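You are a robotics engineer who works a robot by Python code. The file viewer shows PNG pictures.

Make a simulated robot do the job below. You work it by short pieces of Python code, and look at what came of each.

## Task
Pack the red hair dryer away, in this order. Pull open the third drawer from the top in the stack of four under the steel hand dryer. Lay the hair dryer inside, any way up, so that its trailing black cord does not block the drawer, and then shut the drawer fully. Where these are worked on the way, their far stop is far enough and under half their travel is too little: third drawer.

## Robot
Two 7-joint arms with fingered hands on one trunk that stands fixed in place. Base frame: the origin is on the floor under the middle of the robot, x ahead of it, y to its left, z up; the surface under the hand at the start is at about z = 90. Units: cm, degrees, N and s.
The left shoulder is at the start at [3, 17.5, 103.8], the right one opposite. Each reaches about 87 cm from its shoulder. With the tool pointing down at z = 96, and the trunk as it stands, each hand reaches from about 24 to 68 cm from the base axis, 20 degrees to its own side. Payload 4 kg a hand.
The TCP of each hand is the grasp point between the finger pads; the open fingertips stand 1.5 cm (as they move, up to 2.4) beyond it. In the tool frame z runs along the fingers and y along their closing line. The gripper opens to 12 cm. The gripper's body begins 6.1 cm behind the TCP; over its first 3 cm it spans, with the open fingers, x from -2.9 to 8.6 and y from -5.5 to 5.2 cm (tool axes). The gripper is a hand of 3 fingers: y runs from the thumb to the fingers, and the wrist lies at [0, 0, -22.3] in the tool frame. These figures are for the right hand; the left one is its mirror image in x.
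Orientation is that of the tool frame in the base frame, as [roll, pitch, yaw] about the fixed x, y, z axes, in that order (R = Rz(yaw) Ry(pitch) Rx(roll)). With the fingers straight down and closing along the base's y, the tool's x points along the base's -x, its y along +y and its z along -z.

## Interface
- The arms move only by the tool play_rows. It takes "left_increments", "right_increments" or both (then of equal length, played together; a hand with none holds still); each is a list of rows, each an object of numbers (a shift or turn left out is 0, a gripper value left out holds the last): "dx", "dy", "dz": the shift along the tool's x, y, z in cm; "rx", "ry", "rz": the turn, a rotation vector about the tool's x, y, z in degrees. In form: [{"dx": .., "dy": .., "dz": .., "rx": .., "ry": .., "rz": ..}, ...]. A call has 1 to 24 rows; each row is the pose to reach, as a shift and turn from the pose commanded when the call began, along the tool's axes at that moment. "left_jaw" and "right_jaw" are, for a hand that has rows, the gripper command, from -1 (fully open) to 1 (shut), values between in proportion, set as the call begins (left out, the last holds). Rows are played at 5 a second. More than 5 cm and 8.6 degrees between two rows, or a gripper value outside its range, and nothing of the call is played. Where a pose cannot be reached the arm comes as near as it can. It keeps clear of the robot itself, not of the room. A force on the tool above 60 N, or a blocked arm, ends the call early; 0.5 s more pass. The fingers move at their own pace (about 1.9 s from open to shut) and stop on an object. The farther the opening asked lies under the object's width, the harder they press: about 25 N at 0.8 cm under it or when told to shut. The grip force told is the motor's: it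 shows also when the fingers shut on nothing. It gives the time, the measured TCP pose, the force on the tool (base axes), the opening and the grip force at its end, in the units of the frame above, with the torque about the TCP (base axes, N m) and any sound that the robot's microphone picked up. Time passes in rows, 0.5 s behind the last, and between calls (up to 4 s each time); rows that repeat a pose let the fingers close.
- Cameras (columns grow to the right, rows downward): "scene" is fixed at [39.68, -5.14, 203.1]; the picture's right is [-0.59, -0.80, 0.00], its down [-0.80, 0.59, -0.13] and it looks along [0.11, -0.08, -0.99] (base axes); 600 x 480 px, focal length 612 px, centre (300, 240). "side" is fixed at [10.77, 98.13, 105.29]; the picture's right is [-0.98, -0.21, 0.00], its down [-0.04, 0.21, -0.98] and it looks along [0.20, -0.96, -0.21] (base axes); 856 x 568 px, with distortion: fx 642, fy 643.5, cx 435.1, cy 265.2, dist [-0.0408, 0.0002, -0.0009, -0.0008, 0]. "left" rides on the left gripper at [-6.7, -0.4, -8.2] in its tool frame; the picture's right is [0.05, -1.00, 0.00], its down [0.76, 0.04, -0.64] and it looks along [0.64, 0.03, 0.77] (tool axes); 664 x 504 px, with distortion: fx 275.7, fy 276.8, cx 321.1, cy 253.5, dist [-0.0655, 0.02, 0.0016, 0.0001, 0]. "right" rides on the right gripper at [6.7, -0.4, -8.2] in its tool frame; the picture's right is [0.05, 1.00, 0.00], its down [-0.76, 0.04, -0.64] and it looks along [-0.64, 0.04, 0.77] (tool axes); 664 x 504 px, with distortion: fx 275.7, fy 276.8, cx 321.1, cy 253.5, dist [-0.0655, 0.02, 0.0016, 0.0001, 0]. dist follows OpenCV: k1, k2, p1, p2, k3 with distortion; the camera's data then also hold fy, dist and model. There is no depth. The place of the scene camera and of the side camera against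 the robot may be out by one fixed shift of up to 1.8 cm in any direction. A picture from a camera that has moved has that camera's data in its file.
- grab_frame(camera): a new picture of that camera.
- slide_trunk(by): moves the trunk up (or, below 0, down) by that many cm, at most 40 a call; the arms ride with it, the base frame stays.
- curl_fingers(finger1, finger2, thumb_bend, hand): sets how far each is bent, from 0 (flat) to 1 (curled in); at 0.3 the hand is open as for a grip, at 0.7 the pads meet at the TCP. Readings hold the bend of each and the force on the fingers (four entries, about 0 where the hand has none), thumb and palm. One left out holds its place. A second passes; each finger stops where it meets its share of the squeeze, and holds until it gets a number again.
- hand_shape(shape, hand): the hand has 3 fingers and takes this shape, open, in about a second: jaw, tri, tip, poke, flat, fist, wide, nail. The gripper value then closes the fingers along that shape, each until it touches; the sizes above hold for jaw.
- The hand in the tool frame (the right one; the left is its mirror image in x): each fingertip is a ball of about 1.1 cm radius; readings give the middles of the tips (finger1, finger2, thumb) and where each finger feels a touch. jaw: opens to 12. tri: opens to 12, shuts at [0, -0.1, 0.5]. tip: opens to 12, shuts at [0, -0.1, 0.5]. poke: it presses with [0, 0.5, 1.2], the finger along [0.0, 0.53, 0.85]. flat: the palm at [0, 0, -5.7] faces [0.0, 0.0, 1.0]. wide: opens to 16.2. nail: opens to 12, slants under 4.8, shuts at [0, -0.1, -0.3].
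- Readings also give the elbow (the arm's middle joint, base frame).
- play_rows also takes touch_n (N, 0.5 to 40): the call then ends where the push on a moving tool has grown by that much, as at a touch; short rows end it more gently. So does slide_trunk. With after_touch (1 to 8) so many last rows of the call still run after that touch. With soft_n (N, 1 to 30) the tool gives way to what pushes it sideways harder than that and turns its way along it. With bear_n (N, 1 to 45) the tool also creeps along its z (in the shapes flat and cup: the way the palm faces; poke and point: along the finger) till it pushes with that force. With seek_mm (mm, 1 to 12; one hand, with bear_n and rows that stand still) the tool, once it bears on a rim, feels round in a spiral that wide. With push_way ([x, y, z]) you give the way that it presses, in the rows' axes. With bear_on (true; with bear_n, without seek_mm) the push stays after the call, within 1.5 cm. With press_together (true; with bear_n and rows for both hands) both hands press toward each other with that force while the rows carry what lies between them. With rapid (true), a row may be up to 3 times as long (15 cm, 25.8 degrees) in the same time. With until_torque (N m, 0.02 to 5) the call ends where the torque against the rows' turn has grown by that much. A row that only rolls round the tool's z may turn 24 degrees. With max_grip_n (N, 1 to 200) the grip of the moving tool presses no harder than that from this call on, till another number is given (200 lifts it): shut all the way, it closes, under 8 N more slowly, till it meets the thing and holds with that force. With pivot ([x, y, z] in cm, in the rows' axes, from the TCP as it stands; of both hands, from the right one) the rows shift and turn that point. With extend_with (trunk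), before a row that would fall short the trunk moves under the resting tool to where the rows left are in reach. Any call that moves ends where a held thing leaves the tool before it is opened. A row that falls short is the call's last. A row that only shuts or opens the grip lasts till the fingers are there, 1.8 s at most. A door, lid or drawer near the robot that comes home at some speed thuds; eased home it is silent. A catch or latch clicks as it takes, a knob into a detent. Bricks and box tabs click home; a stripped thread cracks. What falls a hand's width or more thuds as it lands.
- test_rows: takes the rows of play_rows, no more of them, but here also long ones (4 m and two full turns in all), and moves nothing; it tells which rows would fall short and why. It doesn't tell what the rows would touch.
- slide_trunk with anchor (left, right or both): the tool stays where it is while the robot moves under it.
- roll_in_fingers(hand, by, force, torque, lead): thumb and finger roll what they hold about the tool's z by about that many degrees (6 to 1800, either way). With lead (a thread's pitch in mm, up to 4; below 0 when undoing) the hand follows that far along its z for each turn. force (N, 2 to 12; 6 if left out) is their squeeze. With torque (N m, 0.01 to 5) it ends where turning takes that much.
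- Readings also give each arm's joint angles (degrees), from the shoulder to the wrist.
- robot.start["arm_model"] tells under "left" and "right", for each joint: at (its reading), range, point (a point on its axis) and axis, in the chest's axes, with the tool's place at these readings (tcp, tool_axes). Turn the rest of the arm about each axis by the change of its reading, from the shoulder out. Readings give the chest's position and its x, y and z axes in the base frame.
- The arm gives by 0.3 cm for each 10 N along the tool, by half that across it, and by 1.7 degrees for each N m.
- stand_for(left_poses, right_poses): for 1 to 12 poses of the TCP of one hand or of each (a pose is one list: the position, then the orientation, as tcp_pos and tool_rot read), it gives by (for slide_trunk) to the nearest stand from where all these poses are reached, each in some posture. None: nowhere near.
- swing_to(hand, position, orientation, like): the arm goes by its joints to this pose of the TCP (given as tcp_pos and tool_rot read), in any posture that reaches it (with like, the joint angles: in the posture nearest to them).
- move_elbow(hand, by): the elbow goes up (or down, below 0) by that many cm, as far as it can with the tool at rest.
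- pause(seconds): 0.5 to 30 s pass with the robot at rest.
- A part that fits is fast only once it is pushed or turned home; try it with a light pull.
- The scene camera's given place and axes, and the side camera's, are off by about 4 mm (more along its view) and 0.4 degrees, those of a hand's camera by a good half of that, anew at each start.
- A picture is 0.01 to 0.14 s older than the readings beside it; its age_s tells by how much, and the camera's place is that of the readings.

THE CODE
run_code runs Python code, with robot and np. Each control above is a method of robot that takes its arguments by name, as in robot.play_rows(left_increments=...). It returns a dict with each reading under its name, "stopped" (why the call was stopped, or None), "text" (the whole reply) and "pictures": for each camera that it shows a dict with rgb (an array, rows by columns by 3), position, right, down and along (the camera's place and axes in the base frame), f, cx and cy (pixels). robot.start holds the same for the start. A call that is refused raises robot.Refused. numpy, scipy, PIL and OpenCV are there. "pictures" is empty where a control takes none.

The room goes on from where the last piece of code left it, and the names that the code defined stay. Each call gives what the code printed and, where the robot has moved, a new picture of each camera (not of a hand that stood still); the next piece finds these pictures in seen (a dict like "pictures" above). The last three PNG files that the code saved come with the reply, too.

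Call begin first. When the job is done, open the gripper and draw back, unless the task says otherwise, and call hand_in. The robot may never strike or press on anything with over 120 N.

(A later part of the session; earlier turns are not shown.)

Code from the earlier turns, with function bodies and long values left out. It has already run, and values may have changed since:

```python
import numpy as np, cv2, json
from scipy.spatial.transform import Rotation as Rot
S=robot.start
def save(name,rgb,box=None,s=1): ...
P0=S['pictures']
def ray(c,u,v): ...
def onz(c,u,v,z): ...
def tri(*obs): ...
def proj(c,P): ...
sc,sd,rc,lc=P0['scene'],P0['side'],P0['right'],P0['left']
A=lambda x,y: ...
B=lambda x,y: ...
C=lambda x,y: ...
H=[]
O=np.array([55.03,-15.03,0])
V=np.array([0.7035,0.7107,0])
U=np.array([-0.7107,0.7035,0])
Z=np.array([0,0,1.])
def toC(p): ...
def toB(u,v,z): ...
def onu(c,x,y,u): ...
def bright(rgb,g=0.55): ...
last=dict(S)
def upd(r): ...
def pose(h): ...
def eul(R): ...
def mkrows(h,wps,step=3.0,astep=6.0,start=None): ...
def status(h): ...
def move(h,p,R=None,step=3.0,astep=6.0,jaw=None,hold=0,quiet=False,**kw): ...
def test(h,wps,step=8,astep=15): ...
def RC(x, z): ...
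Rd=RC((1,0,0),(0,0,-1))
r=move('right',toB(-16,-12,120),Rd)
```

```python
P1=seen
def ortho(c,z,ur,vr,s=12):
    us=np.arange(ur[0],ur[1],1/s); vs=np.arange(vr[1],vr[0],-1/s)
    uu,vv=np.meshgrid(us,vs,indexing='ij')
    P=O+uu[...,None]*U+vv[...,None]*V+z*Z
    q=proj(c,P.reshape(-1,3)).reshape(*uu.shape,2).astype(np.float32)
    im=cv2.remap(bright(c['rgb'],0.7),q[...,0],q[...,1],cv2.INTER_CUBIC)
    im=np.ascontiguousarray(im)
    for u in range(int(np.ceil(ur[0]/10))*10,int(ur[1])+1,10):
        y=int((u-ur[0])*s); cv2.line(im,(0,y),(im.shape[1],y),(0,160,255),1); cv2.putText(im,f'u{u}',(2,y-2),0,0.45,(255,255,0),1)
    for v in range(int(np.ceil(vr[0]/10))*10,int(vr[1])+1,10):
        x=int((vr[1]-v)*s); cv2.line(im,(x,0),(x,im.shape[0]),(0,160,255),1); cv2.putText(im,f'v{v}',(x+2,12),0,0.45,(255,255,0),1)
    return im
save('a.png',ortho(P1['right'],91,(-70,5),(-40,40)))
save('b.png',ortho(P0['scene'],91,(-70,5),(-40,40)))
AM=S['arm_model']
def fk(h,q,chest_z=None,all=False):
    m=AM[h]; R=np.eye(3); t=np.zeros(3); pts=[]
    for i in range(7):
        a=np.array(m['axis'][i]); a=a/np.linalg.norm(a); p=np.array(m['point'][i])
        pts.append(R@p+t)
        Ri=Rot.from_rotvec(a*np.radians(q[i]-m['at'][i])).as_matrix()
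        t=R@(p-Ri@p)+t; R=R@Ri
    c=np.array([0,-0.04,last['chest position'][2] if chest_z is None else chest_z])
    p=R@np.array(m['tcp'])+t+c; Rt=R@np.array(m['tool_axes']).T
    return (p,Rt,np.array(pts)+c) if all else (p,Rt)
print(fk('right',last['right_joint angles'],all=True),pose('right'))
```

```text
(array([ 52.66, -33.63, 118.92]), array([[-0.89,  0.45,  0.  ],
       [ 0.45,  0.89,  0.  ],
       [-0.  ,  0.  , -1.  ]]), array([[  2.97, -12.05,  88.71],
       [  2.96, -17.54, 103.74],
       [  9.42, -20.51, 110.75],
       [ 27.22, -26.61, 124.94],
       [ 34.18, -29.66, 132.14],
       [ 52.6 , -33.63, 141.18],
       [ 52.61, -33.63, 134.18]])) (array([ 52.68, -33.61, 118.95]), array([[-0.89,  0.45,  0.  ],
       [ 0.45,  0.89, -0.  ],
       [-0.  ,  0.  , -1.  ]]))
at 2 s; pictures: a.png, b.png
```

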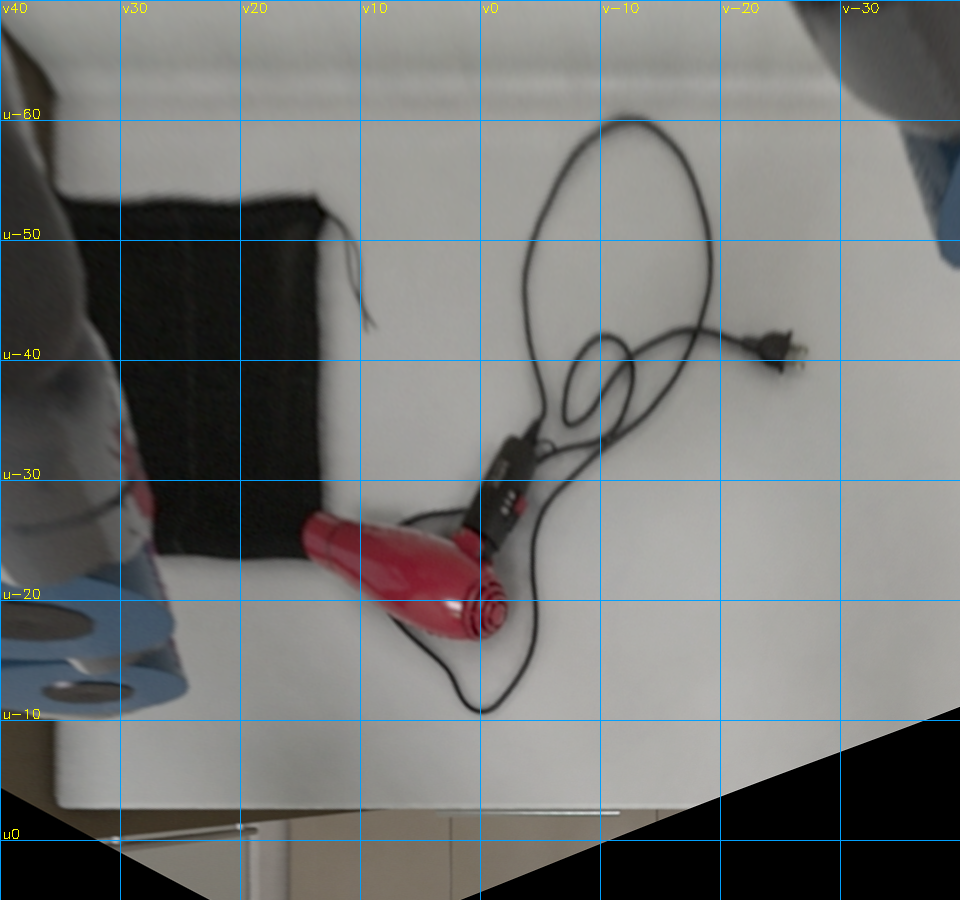

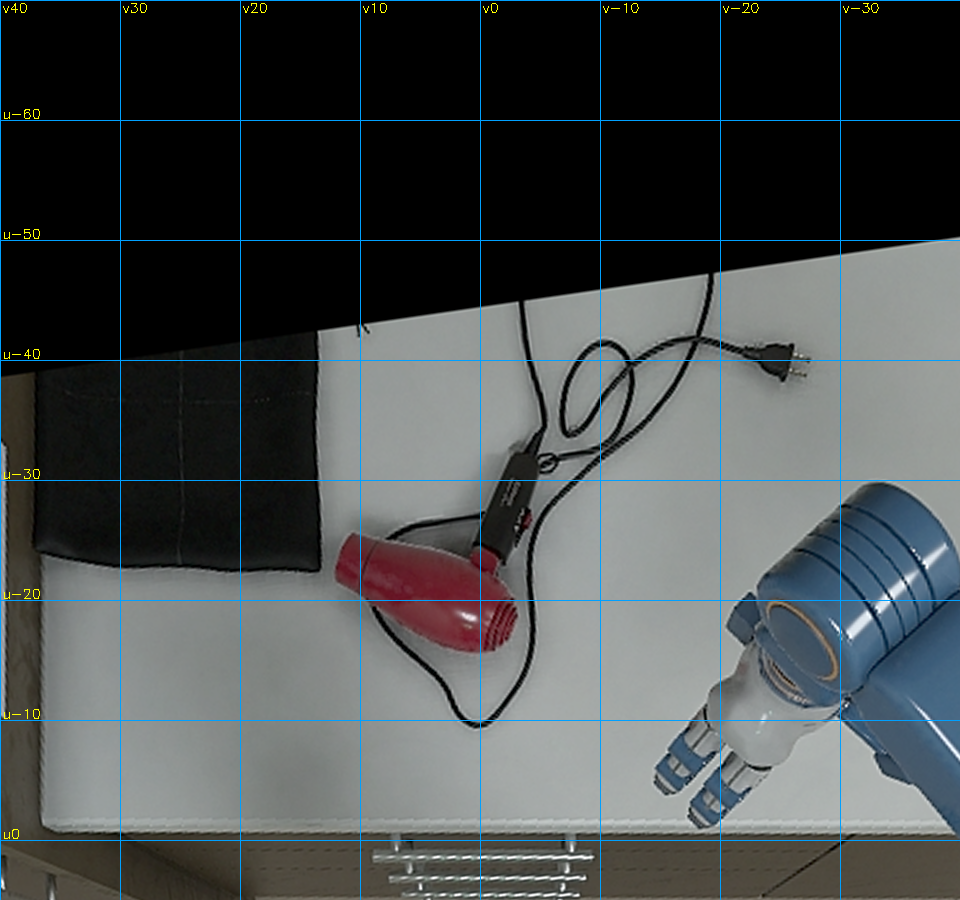

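```python
from scipy.optimize import least_squares
def ik(h,p,R,q0,cz=None,margin=4,w=0.002):
    rg=np.array(AM[h]['range']); lo=rg[:,0]+margin; hi=rg[:,1]-margin
    q0=np.clip(np.array(q0,float),lo+.01,hi-.01)
    def f(q):
        pp,RR=fk(h,q,cz)
        return np.r_[pp-p,30*Rot.from_matrix(R.T@RR).as_rotvec(),w*(q-q0)]
    s=least_squares(f,q0,bounds=(lo,hi),max_nfev=60)
    return s.x,np.linalg.norm(s.fun[:6])
def Rh(theta,sgn,yaw=0):
    t=np.radians(theta)
    R=RC((0,sgn,0),(-np.cos(t),0,-np.sin(t)))
    return Rot.from_rotvec(Z*np.radians(yaw)).as_matrix()@R
import time
t0=time.time()
for h in ('left','right'):
  for th in (15,30,45):
    for sgn in (1,-1):
        q=last[h+'_joint angles']; out=[]
        for u in (8,-1.7,15,32):
            q,e=ik(h,toB(u,2,52),Rh(th,sgn),q,cz=104)
            out.append((u,round(e,1),q.round(0).astype(int).tolist()))
        print(h,th,sgn,out)
print(time.time()-t0)
```

```text
left 15 1 [(8, np.float64(0.0), [0, 114, -12, 67, -38, -69, -7]), (-1.7, np.float64(2.8), [-1, 114, 0, 54, -42, -50, -7]), (15, np.float64(0.0), [12, 110, -9, 79, -48, -74, -17]), (32, np.float64(0.0), [25, 109, -23, 93, -58, -92, -24])]
left 15 -1 [(8, np.float64(0.0), [22, 114, 12, 67, -61, -52, 157]), (-1.7, np.float64(2.9), [3, 114, 6, 55, -46, -48, 168]), (15, np.float64(0.0), [17, 109, -4, 79, -52, -70, 159]), (32, np.float64(0.0), [30, 106, -19, 93, -64, -87, 153])]
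left 30 1 [(8, np.float64(0.0), [-22, 111, -28, 77, -20, -62, 10]), (-1.7, np.float64(0.0), [-14, 114, -15, 51, -30, -39, 7]), (15, np.float64(0.0), [-9, 105, -20, 89, -29, -69, -6]), (32, np.float64(0.0), [3, 108, -32, 105, -37, -93, -13])]
left 30 -1 [(8, np.float64(0.0), [31, 110, 27, 77, -44, -30, 126]), (-1.7, np.float64(0.0), [4, 114, 15, 51, -45, -28, 161]), (15, np.float64(0.0), [19, 101, 4, 89, -44, -51, 147]), (32, np.float64(0.0), [34, 97, -10, 105, -58, -67, 143])]
left 45 1 [(8, np.float64(0.0), [-30, 106, -32, 81, -24, -46, 21]), (-1.7, np.float64(0.0), [-26, 111, -28, 53, -37, -25, 32]), (15, np.float64(0.0), [-29, 105, -32, 94, -22, -58, 15]), (32, np.float64(0.0), [-20, 111, -38, 113, -23, -86, 5])]
left 45 -1 [(8, np.float64(0.0), [11, 100, 14, 81, -16, -28, 128]), (-1.7, np.float64(0.0), [0, 109, 17, 53, -10, -12, 131]), (15, np.float64(0.0), [18, 96, 11, 94, -22, -36, 128]), (32, np.float64(0.0), [36, 90, -1, 113, -40, -49, 127])]
right 15 1 [(8, np.float64(3.6), [-12, 114, 0, 65, 59, -85, -15]), (-1.7, np.float64(2.8), [-1, 114, 0, 55, 48, -79, -23]), (15, np.float64(4.7), [-23, 114, 0, 71, 69, -86, -9]), (32, np.float64(8.0), [-56, 114, 0, 74, 101, -79, -6])]
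right 15 -1 [(8, np.float64(3.6), [-12, 114, 0, 65, -121, 85, -15]), (-1.7, np.float64(2.8), [-1, 114, 0, 55, -132, 79, -23]), (15, np.float64(4.7), [-23, 114, 0, 71, -111, 86, -9]), (32, np.float64(8.0), [-56, 114, 0, 74, -79, 79, -6])]
right 30 1 [(8, np.float64(0.0), [-13, 112, 0, 64, 64, -73, -18]), (-1.7, np.float64(0.0), [-5, 111, -5, 55, 61, -64, -25]), (15, np.float64(0.3), [-23, 114, 0, 68, 73, -75, -13]), (32, np.float64(3.6), [-53, 114, 0, 73, 101, -70, -8])]
right 30 -1 [(8, np.float64(0.0), [-21, 113, -10, 64, -105, 66, -15]), (-1.7, np.float64(0.0), [-12, 112, -15, 55, -108, 57, -22]), (15, np.float64(0.3), [-23, 114, 0, 68, -107, 75, -13]), (32, np.float64(3.6), [-53, 114, 0, 73, -79, 70, -8])]
right 45 1 [(8, np.float64(0.0), [-16, 103, -6, 74, 73, -54, -18]), (-1.7, np.float64(0.0), [-7, 102, -10, 63, 73, -46, -29]), (15, np.float64(0.0), [-22, 105, -1, 77, 75, -60, -13]), (32, np.float64(0.0), [-37, 114, 12, 73, 84, -72, -9])]
right 45 -1 [(8, np.float64(0.0), [-11, 103, 0, 74, -113, 59, -20]), (-1.7, np.float64(0.0), [-3, 102, -3, 63, -113, 50, -31]), (15, np.float64(0.0), [-16, 105, 4, 77, -111, 65, -15]), (32, np.float64(0.0), [-35, 114, 13, 73, -98, 73, -10])]
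8.104780912399292
at 2 s; pictures: none, as the robot has not moved
```

```python
Rg=Rh(33,1)
Rmid=Rh(65,1)
test('left',[(toB(18,8,92),Rmid),(toB(12,2,61),Rg)],step=5,astep=15)
r=move('left',toB(18,8,92),Rmid,step=2.5,astep=7)
print(r['text'][-600:])
```

```text
17 every row is in reach
left fingertips at the last pose, as now bent (base frame): [[49.8, -9.1, 66.7], [51.9, -7.0, 66.7], [45.2, -2.4, 54.8]]
left C [18.09  7.9  91.88] rot [155.2, -0.1, 45.1] F(uvz) [-0.5   0.63 -0.1 ] M [-0.02, -0.01, 0.0] w 11.96 g 0.2 elbowC [ 51.93   4.92 130.38] q [-3.1, 28.0, 14.1, 116.5, -33.9, 23.3, -3.4] stop None
, 0.1, 0.5]
right_moment: [0.02, -0.02, 0.01]
right_width: 16.17
right_grasp_force: 0.0
right_shape: wide
right_bend: [0.0, 0.0, 0.0]
right_finger forces: [0.0, 0.0, 0.0, 0.0, 0.0, 0.0]
right_fingertips: [[1.42, 9.0, -0.83], [-1.47, 9.07, -0.91], [0.03, -9.12, -1.22]]
right_joint angles: [3.5, 40.3, 3.7, 21.6, -25.0, 115.5, -75.7]
right_elbow: [27.23, -26.58, 124.85]
left joints allow a turn about the tool's z of: [200.0, -260.0]
trunk travel left (down, up): [-10.0, 44.0]
chest position: [0.02, -0.06, 103.72]
chest axes: [[1.0, 0.0001, -0.0004], [-0.0001, 1.0, 0.0002], [0.0004, -0.0002, 1.0]]
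at 7 s; pictures: scene, left, side
```

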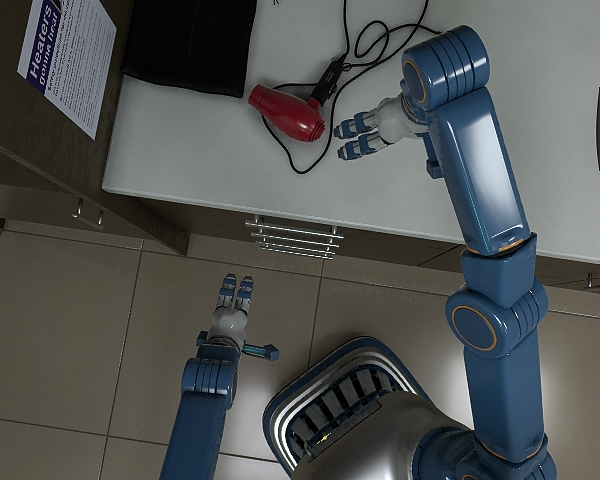

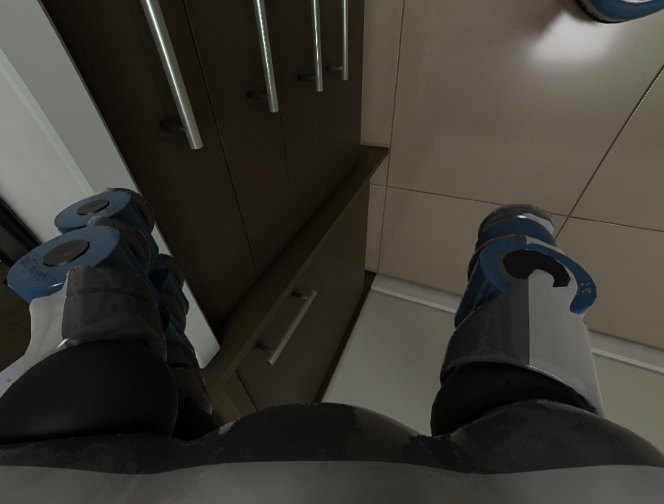

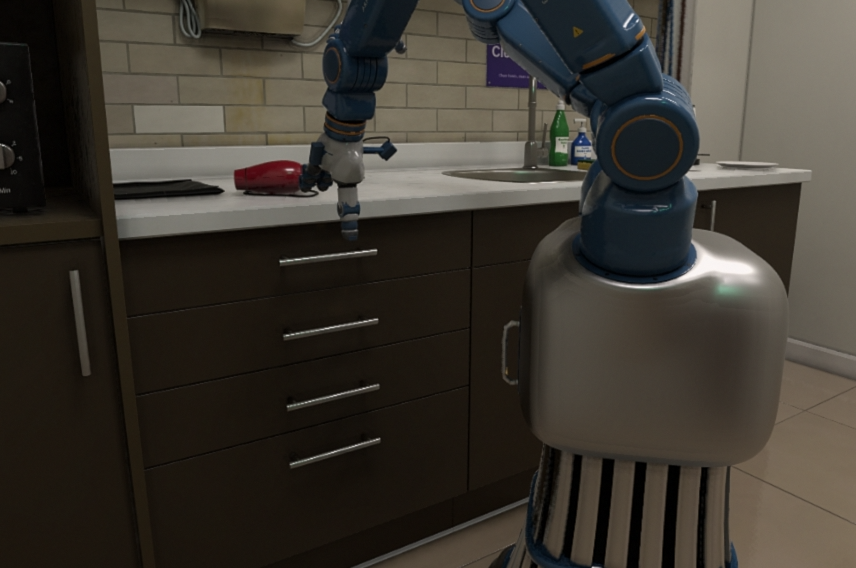

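```python
P2=seen
r=move('left',toB(11,3,60),Rg,step=2.5,astep=7,jaw=0.2)
print(last['left_fingertips'],last['chest position'],last['trunk travel left (down, up)'])
```

```text
left C [10.97  3.18 59.98] rot [123.0, 0.1, 45.5] F(uvz) [0.28 0.57 0.4 ] M [-0.01, 0.01, -0.02] w 4.87 g 0.0 elbowC [ 32.03   5.04 102.81] q [-11.6, 89.1, -14.4, 99.7, -28.9, -58.6, -8.2] stop None
[[-1.49, 3.47, 0.46], [1.48, 3.47, 0.62], [-0.05, -3.54, 0.35]] [0.02, -0.06, 103.68] [-10.0, 44.0]
at 10 s; pictures: scene, left, side
```

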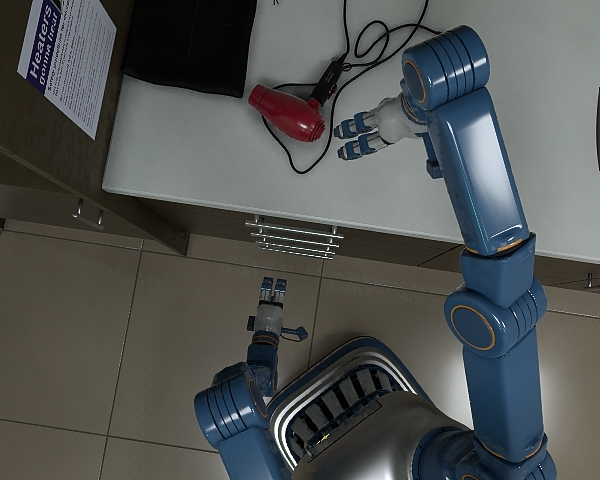

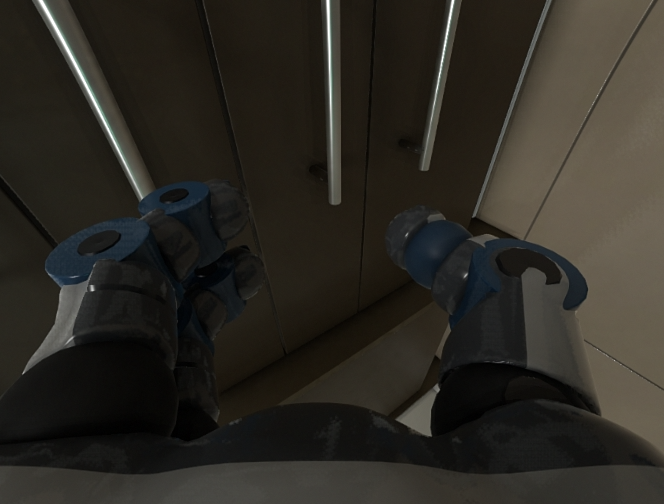

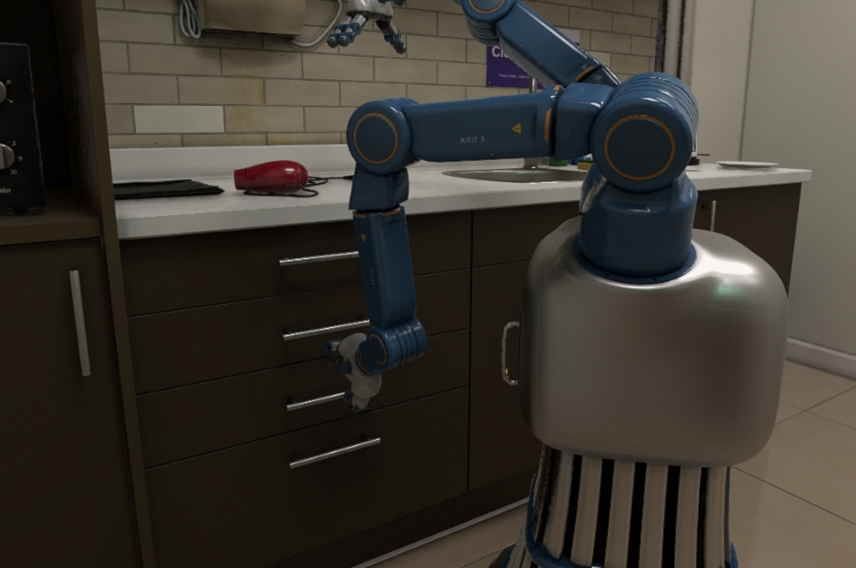

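```python
P3=seen
p,e=tri((P2['left'],320,91),(P3['left'],335,204)); print('h3 end',toC(p),e)
p,e=tri((P2['left'],345,79),(P3['left'],425,170)); print('h4 end',toC(p),e)
p,e=tri((P2['left'],304,78),(P3['left'],316,171)); print('h3 post foot',toC(p),e)
p,e=tri((P0['left'],455,68),(P1['right'],380,22)); print(toC(p),e)
for z in (51.5,52,52.5):
    print(z,toC(onz(P3['left'],335,204,z)),toC(onz(P3['left'],332,5,z)))
print('right end from start',[toC(onz(P0['left'],455,68,z)) for z in (51,52)])
for nm,c in (('p2',P2['left']),('p3',P3['left'])):
    for u in (-1.7,-1,0): print(nm,u,proj(c,[toB(u,10,52.2),toB(u,0,52.2),toB(u,10,80.8),toB(u,10,66.5)]).ravel())
save('a.png',bright(P3['left']['rgb']),(200,0,520,300),3.5)
save('b.png',bright(P2['left']['rgb']),(130,0,420,200),4)
```

```text
h3 end [-1.23  9.82 51.12] [0.15, 0.15]
h4 end [-1.4   9.8  38.34] [0.28, 0.28]
h3 post foot [-4.3   7.71 51.08] [0.03, 0.03]
[ 0.1  -6.78 59.43] [0.02, 0.02]
51.5 [-0.54  9.52 51.5 ] [-0.35 -4.71 51.5 ]
52 [ 0.18  9.01 52.  ] [ 0.37 -4.66 52.  ]
52.5 [ 0.91  8.49 52.5 ] [ 1.09 -4.62 52.5 ]
right end from start [array([-1.67, -9.89, 51.  ]), array([-1.46, -9.52, 52.  ])]
p2 -1.7 [315.56  94.03 311.03  20.65 189.72 152.77 269.32 115.06]
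p2 -1 [319.27  94.12 315.24  20.29 194.85 153.37 273.71 115.26]
p2 0 [324.64  94.24 321.33  19.76 202.36 154.24 280.09 115.57]
p3 -1.7 [322.2  205.87 315.62  88.53 -94.54 367.18 166.96 265.9 ]
p3 -1 [ 326.25  208.89  320.75   89.63 -102.56  377.86  168.47  271.04]
p3 0 [ 332.31  213.41  328.52   91.3  -115.57  394.68  170.77  278.8 ]
at 10 s; pictures: a.png, b.png
```

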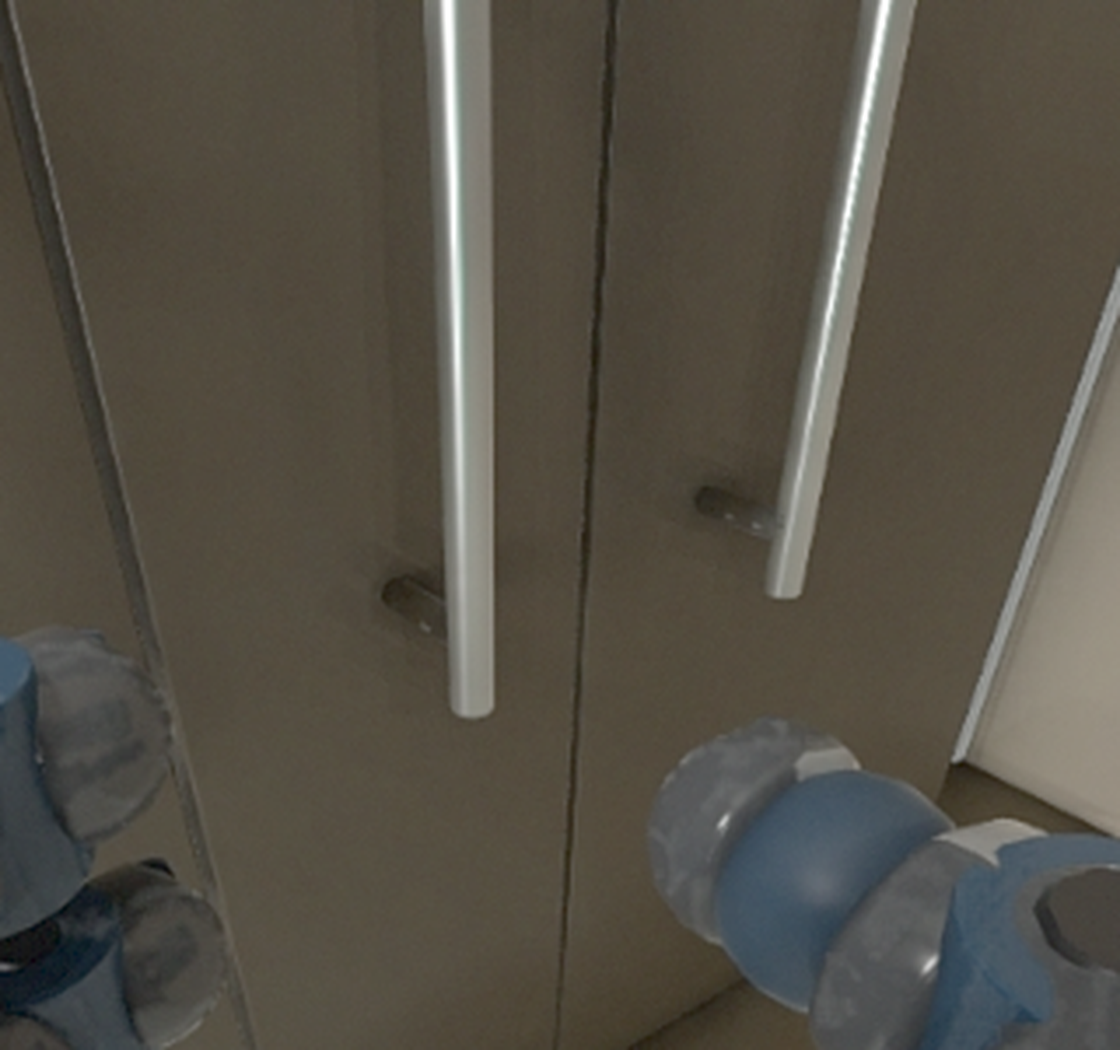

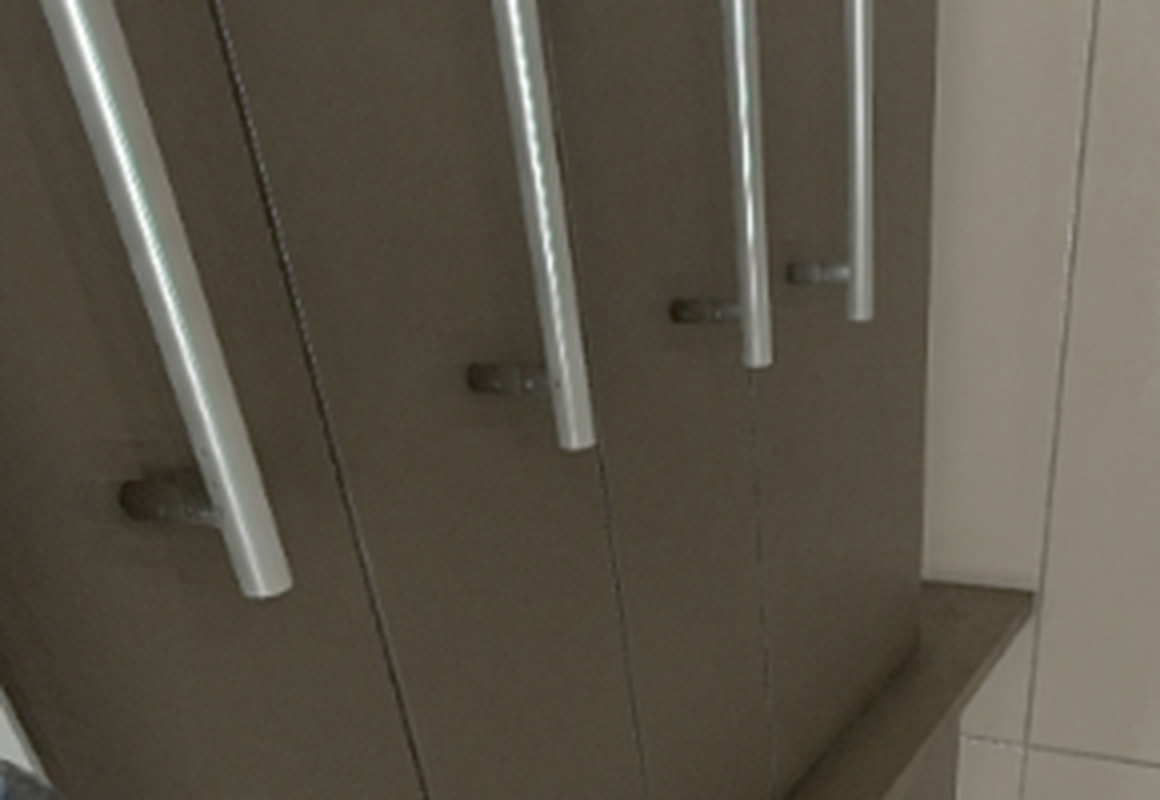

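```python
FIX=U*1.25+V*0.15+Z*1.05
def cam(c,name):
    c=dict(c)
    if name in('scene','side'): c['position']=np.asarray(c['position'])-FIX
    return c
Hc=toB(-1.25,2.5,51.1)
r=move('left',Hc-4*Rg[:,2],Rg,step=1.5,jaw=0.5)
P4={'left':robot.grab_frame(camera='left')}
print(P4['left'].keys() if isinstance(P4['left'],dict) else type(P4['left']))
```

```text
left C [ 2.06  2.66 53.47] rot [123.1, 0.1, 45.5] F(uvz) [ 0.42  0.71 -0.4 ] M [-0.01, 0.02, 0.01] w 2.91 g 0.0 elbowC [31.6   1.73 94.86] q [-11.7, 104.5, -11.0, 68.9, -29.4, -42.8, -2.4] stop None
dict_keys(['stopped', 'text', 'taken', 'pictures'])
at 12 s; pictures: scene, left, side
```

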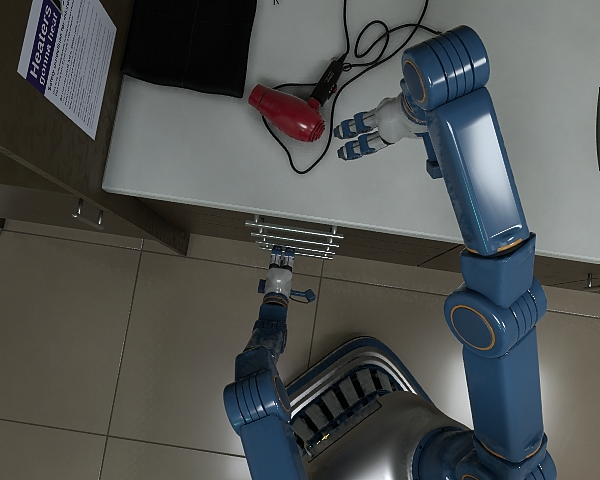

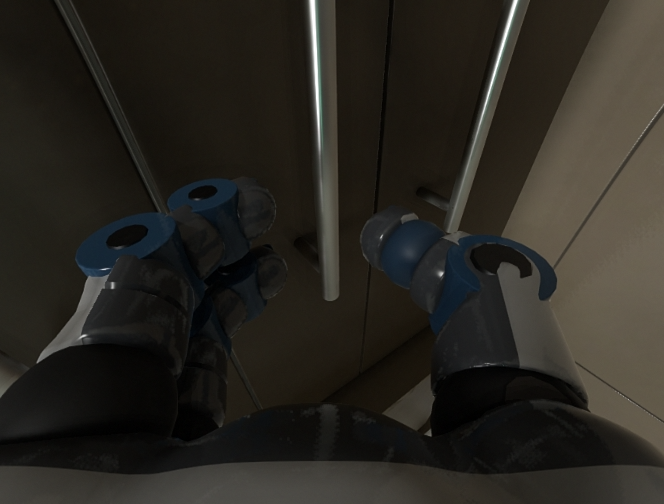

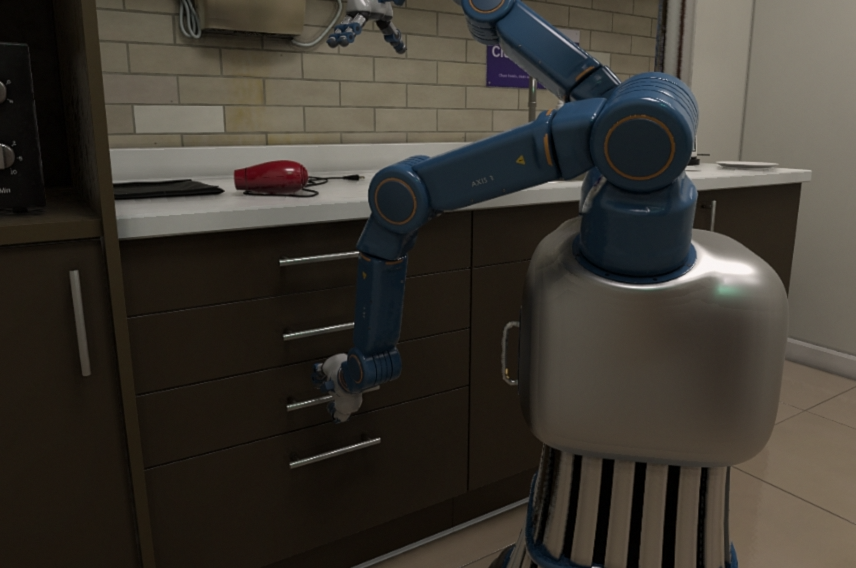

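```python
P4=seen
p,e=tri((P2['left'],319.5,91),(P3['left'],335,204),(P4['left'],332,299)); print('h3 end',toC(p),e)
r=move('left',Hc+0.1*Rg[:,2]-0.15*Z,Rg,step=0.7,touch_n=4)
r=upd(robot.play_rows(left_increments=[{}]*6,left_jaw=1)); status('left'); print(r['text'][:900])
```

```text
h3 end [-1.06  9.82 51.25] [0.33, 0.09, 0.25]
left C [-1.42  2.07 50.82] rot [123.0, 0.2, 45.0] F(uvz) [-0.14  0.28 -0.1 ] M [0.0, 0.01, 0.0] w 2.86 g 0.0 elbowC [31.99 -0.71 89.84] q [-10.8, 113.8, -9.8, 49.8, -34.9, -33.6, 3.9] stop None
left C [-1.52  2.07 50.3 ] rot [123.3, 0.1, 45.0] F(uvz) [-8.14  1.02 -7.7 ] M [0.03, 0.09, -0.01] w 0.39 g 24.9 elbowC [32.2  -1.1  89.43] q [-10.7, 114.6, -9.7, 48.2, -35.5, -32.6, 4.6] stop None
clock: 16.4
left_tcp_pos: [57.57, -14.63, 50.3]
left_tool_rot: [123.3, 0.1, 45.0]
left_wrist_force: [6.5, -5.0, -7.7]
left_mean force: [3.24, -2.37, -2.85]
left_moment: [0.03, 0.09, -0.01]
left_width: 0.39
left_grasp_force: 24.9
left_shape: jaw
left_bend: [0.74, 0.74, 0.68]
left_finger forces: [11.4, 11.3, 0.0, 0.1, 20.1, 0.1]
left_fingertips: [[-1.48, 1.14, 0.44], [1.5, 1.09, 0.53], [-0.02, -1.12, 0.1]]
left_touch: [[-1.51, 0.58, -0.09], [1.55, 0.67, -0.09], [0.01, -0.3, -0.26]]
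left_joint angles: [-10.7, 114.6, -9.7, 48.2, -35.5, -32.6, 4.6]
left_elbow: [31.37, 6.84, 89.43]
right_tcp_pos: [52.78, -33.75, 118.9]
right_tool_rot: [179.8, 0.0, 153.5]
right_wrist_force: [-0.2, 0.4, 1.2]
right_mean force: [0.1, -0.22, 0.11]
right_moment: [0.0, -0.01, 0.01]
right_width: 16.17
right_grasp_force: 0.0
right_shape: wide
right_bend: [0.0, 0.0, 0.0]
right_finger forces: [0.0, 0.0, 0.0, 0.0, 0.1, 0.
at 16 s; pictures: scene, left, side
```

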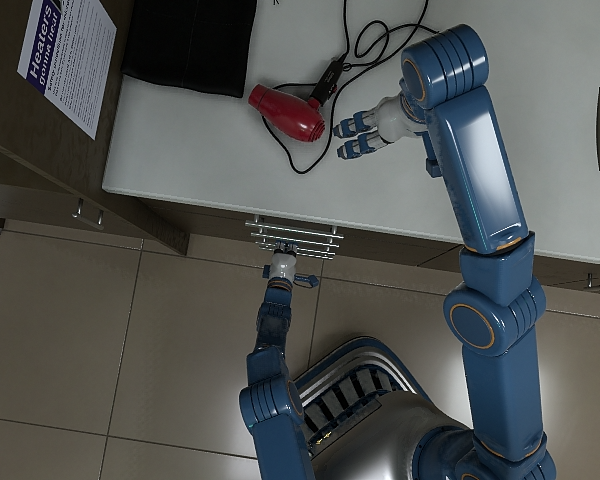

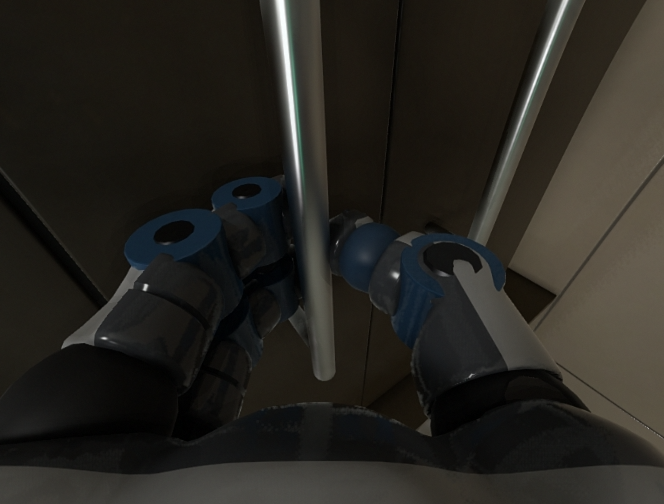

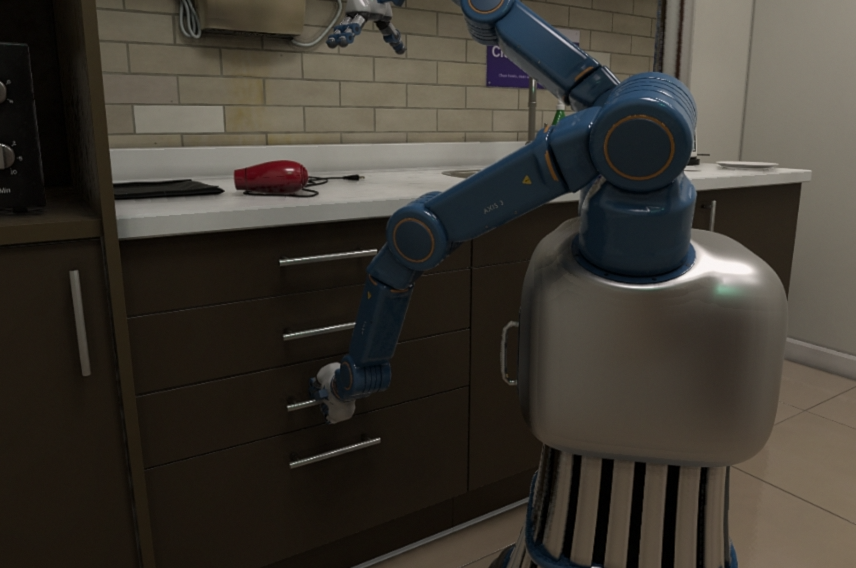

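```python
p,R=pose('left')
r=move('left',p+U*8,R,step=0.6,soft_n=5)
print(r['text'][:600]); print(r['text'][-500:])
```

```text
left C [ 6.52  2.08 50.02] rot [120.2, -0.2, 45.1] F(uvz) [-1.97 -1.28 -0.2 ] M [-0.06, -0.04, -0.01] w 0.38 g 24.9 elbowC [33.34  2.36 91.49] q [-6.6, 109.3, -12.3, 69.5, -31.7, -51.7, -5.4] stop None
clock: 19.7
left_tcp_pos: [51.86, -8.96, 50.02]
left_tool_rot: [120.2, -0.2, 45.1]
left_wrist_force: [0.5, -2.3, -0.2]
left_moment: [-0.06, -0.04, -0.01]
left_width: 0.38
left_grasp_force: 24.9
left_shape: jaw
left_bend: [0.79, 0.79, 0.8]
left_finger forces: [0.1, 0.1, 0.1, 0.1, 4.4, 0.0]
left_fingertips: [[-1.59, 0.37, 0.03], [1.55, 0.43, 0.02], [-0.06, -0.63, -0.05]]
left_touch: [-, -, [0.01, -0.54, -1.2]]
left_joint angles: [-6.6, 109.3, -12.3, 69.5, -31.7, -51.7, -5.4]
left_elbow: [33.0, 10.1, 91.49]
right_tcp_pos: [52.85, -33.6, 118.92]
right_tool_rot: [179.8, 0.1, 153.5]
right_wrist_forc
t_shape: wide
right_bend: [0.0, 0.0, 0.0]
right_finger forces: [0.0, 0.1, 0.0, 0.1, 0.1, 0.0]
right_fingertips: [[1.42, 9.0, -0.83], [-1.47, 9.07, -0.91], [0.03, -9.12, -1.22]]
right_joint angles: [3.5, 40.6, 3.7, 20.9, -25.1, 115.8, -75.8]
right_elbow: [27.48, -26.38, 125.09]
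left joints allow a turn about the tool's z of: [190.0, -230.0]
trunk travel left (down, up): [-10.0, 44.0]
chest position: [0.06, 0.03, 103.72]
chest axes: [[1.0, 0.0, -0.0008], [0.0, 1.0, 0.0002], [0.0008, -0.0002, 1.0]]
at 20 s; pictures: scene, left, side
```

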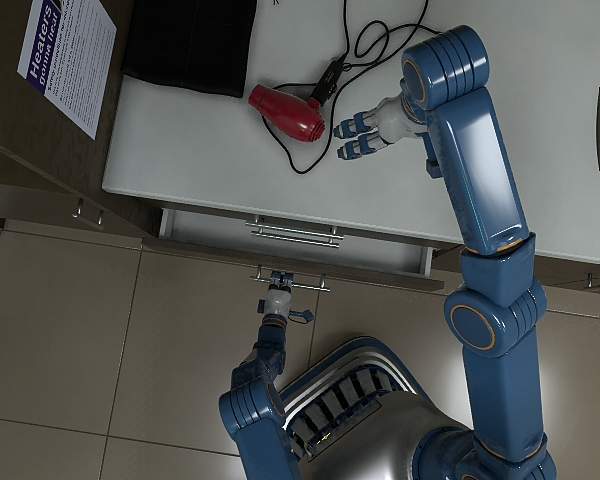

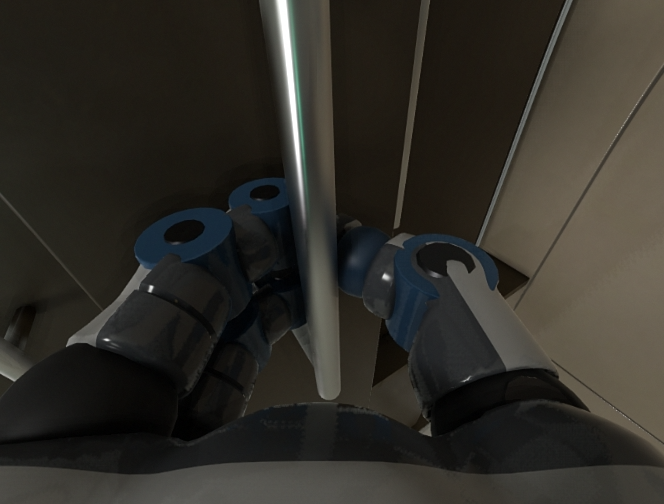

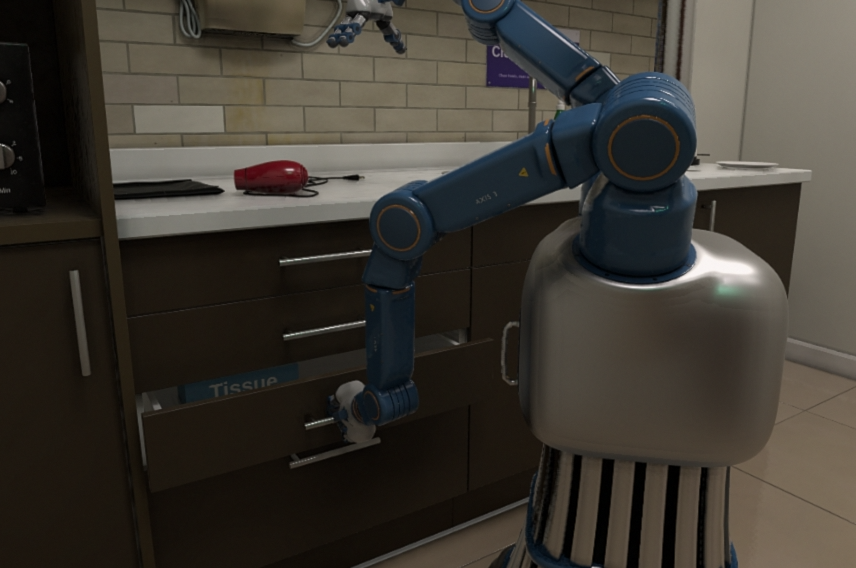

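```python
p,R=pose('left')
r=move('left',p+U*14,R,step=0.9,soft_n=5,touch_n=14)
print(last['chest position'],last['left_touch'] if 'left_touch' in last else '')
```

```text
left C [20.54  2.34 50.08] rot [120.2, -0.2, 45.1] F(uvz) [-0.63 -1.49 -1.9 ] M [-0.04, -0.07, 0.01] w 0.38 g 25.1 elbowC [35.96  6.85 91.56] q [1.6, 105.5, -19.0, 92.2, -35.8, -72.4, -13.4] stop None
[0.05, 0.05, 103.72] [None, None, [-0.03, -0.52, -1.17]]
at 26 s; pictures: scene, left, side
```

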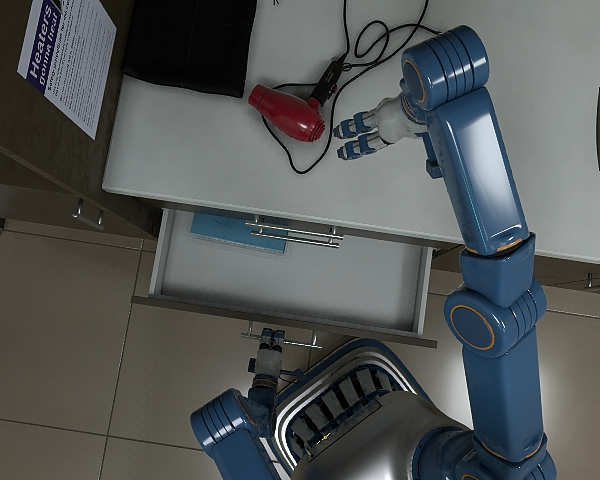

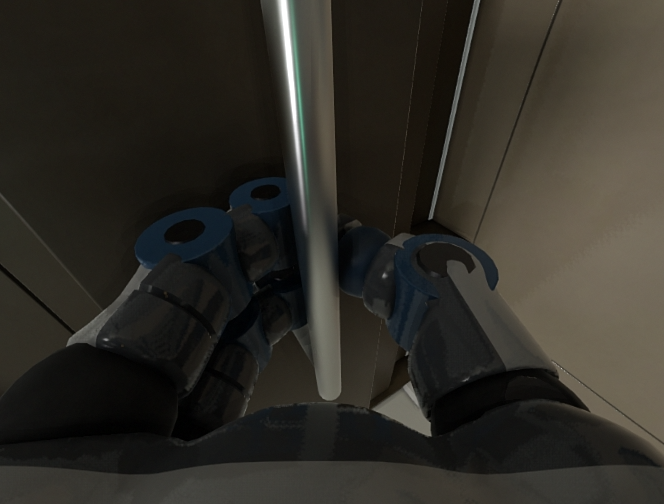

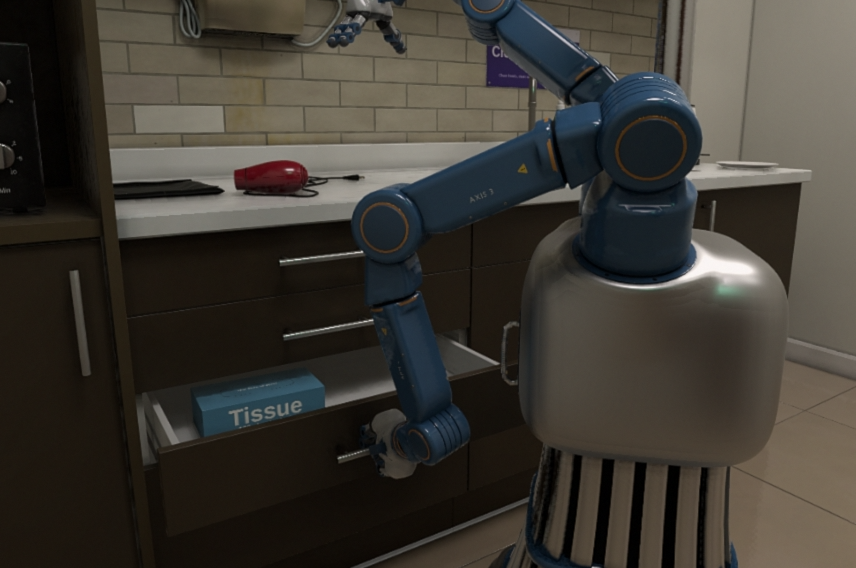

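```python
P5=seen
sdc=cam(P0['side'],'side'); scc=cam(P0['scene'],'scene'); l0=P0['left']
def onax(c,x,y,ax,val):
    o,r=ray(c,x,y); return o+r*(val-o[ax])/r[ax]
print('side front silhouette', [onax(sdc,*p,1,8) for p in [(543,447),(533,490),(529,520),(527,540),(520,400),(523,300)]])
print('side back silhouette', [onax(sdc,*p,1,12) for p in [(729,467),(730,540),(738,560),(787,350)]])
print('chest bottom',onax(sdc,650,465,1,14),onax(sdc,545,445,1,12))
for x in (9,12):
  print('left cam',x,[onax(l0,a/2,b/2,0,x) for a,b in [(622,440),(788,432),(618,395),(790,392),(700,370),(700,437),(600,460),(835,460)]])
save('a.png',bright(l0['rgb']),(260,100,460,300),5)
save('b.png',ortho(cam(P5['scene'],'scene'),58.4,(-10,60),(-50,45),s=11))
save('c.png',bright(P0['side']['rgb']),(480,400,800,568),4)
```

```text
side front silhouette [array([13.82,  8.  , 57.25]), array([15.04,  8.  , 49.9 ]), array([15.46,  8.  , 44.64]), array([15.64,  8.  , 41.06]), array([17.48,  8.  , 64.5 ]), array([17.51,  8.  , 79.84])]
side back silhouette [array([-11.53,  12.  ,  58.92]), array([-12.86,  12.  ,  47.69]), array([-14.27,  12.  ,  44.63]), array([-16.93,  12.  ,  76.12])]
chest bottom [-0.84 14.   59.22] [13.45 12.   59.7 ]
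left cam 9 [array([ 9.  , 13.4 , 51.15]), array([  9.  , -13.29,  50.88]), array([ 9.  , 14.58, 36.18]), array([  9.  , -16.3 ,  37.89]), array([ 9.  , -1.02, 27.75]), array([ 9.  ,  0.87, 51.28]), array([ 9.  , 16.64, 56.45]), array([  9.  , -18.67,  58.98])]
left cam 12 [array([12.  , 13.03, 55.76]), array([ 12.  , -12.01,  55.51]), array([12.  , 14.14, 41.71]), array([ 12.  , -14.84,  43.32]), array([12. , -0.5, 33.8]), array([12.  ,  1.27, 55.88]), array([12.  , 16.07, 60.73]), array([ 12.  , -17.06,  63.11])]
at 26 s; pictures: a.png, b.png, c.png
```

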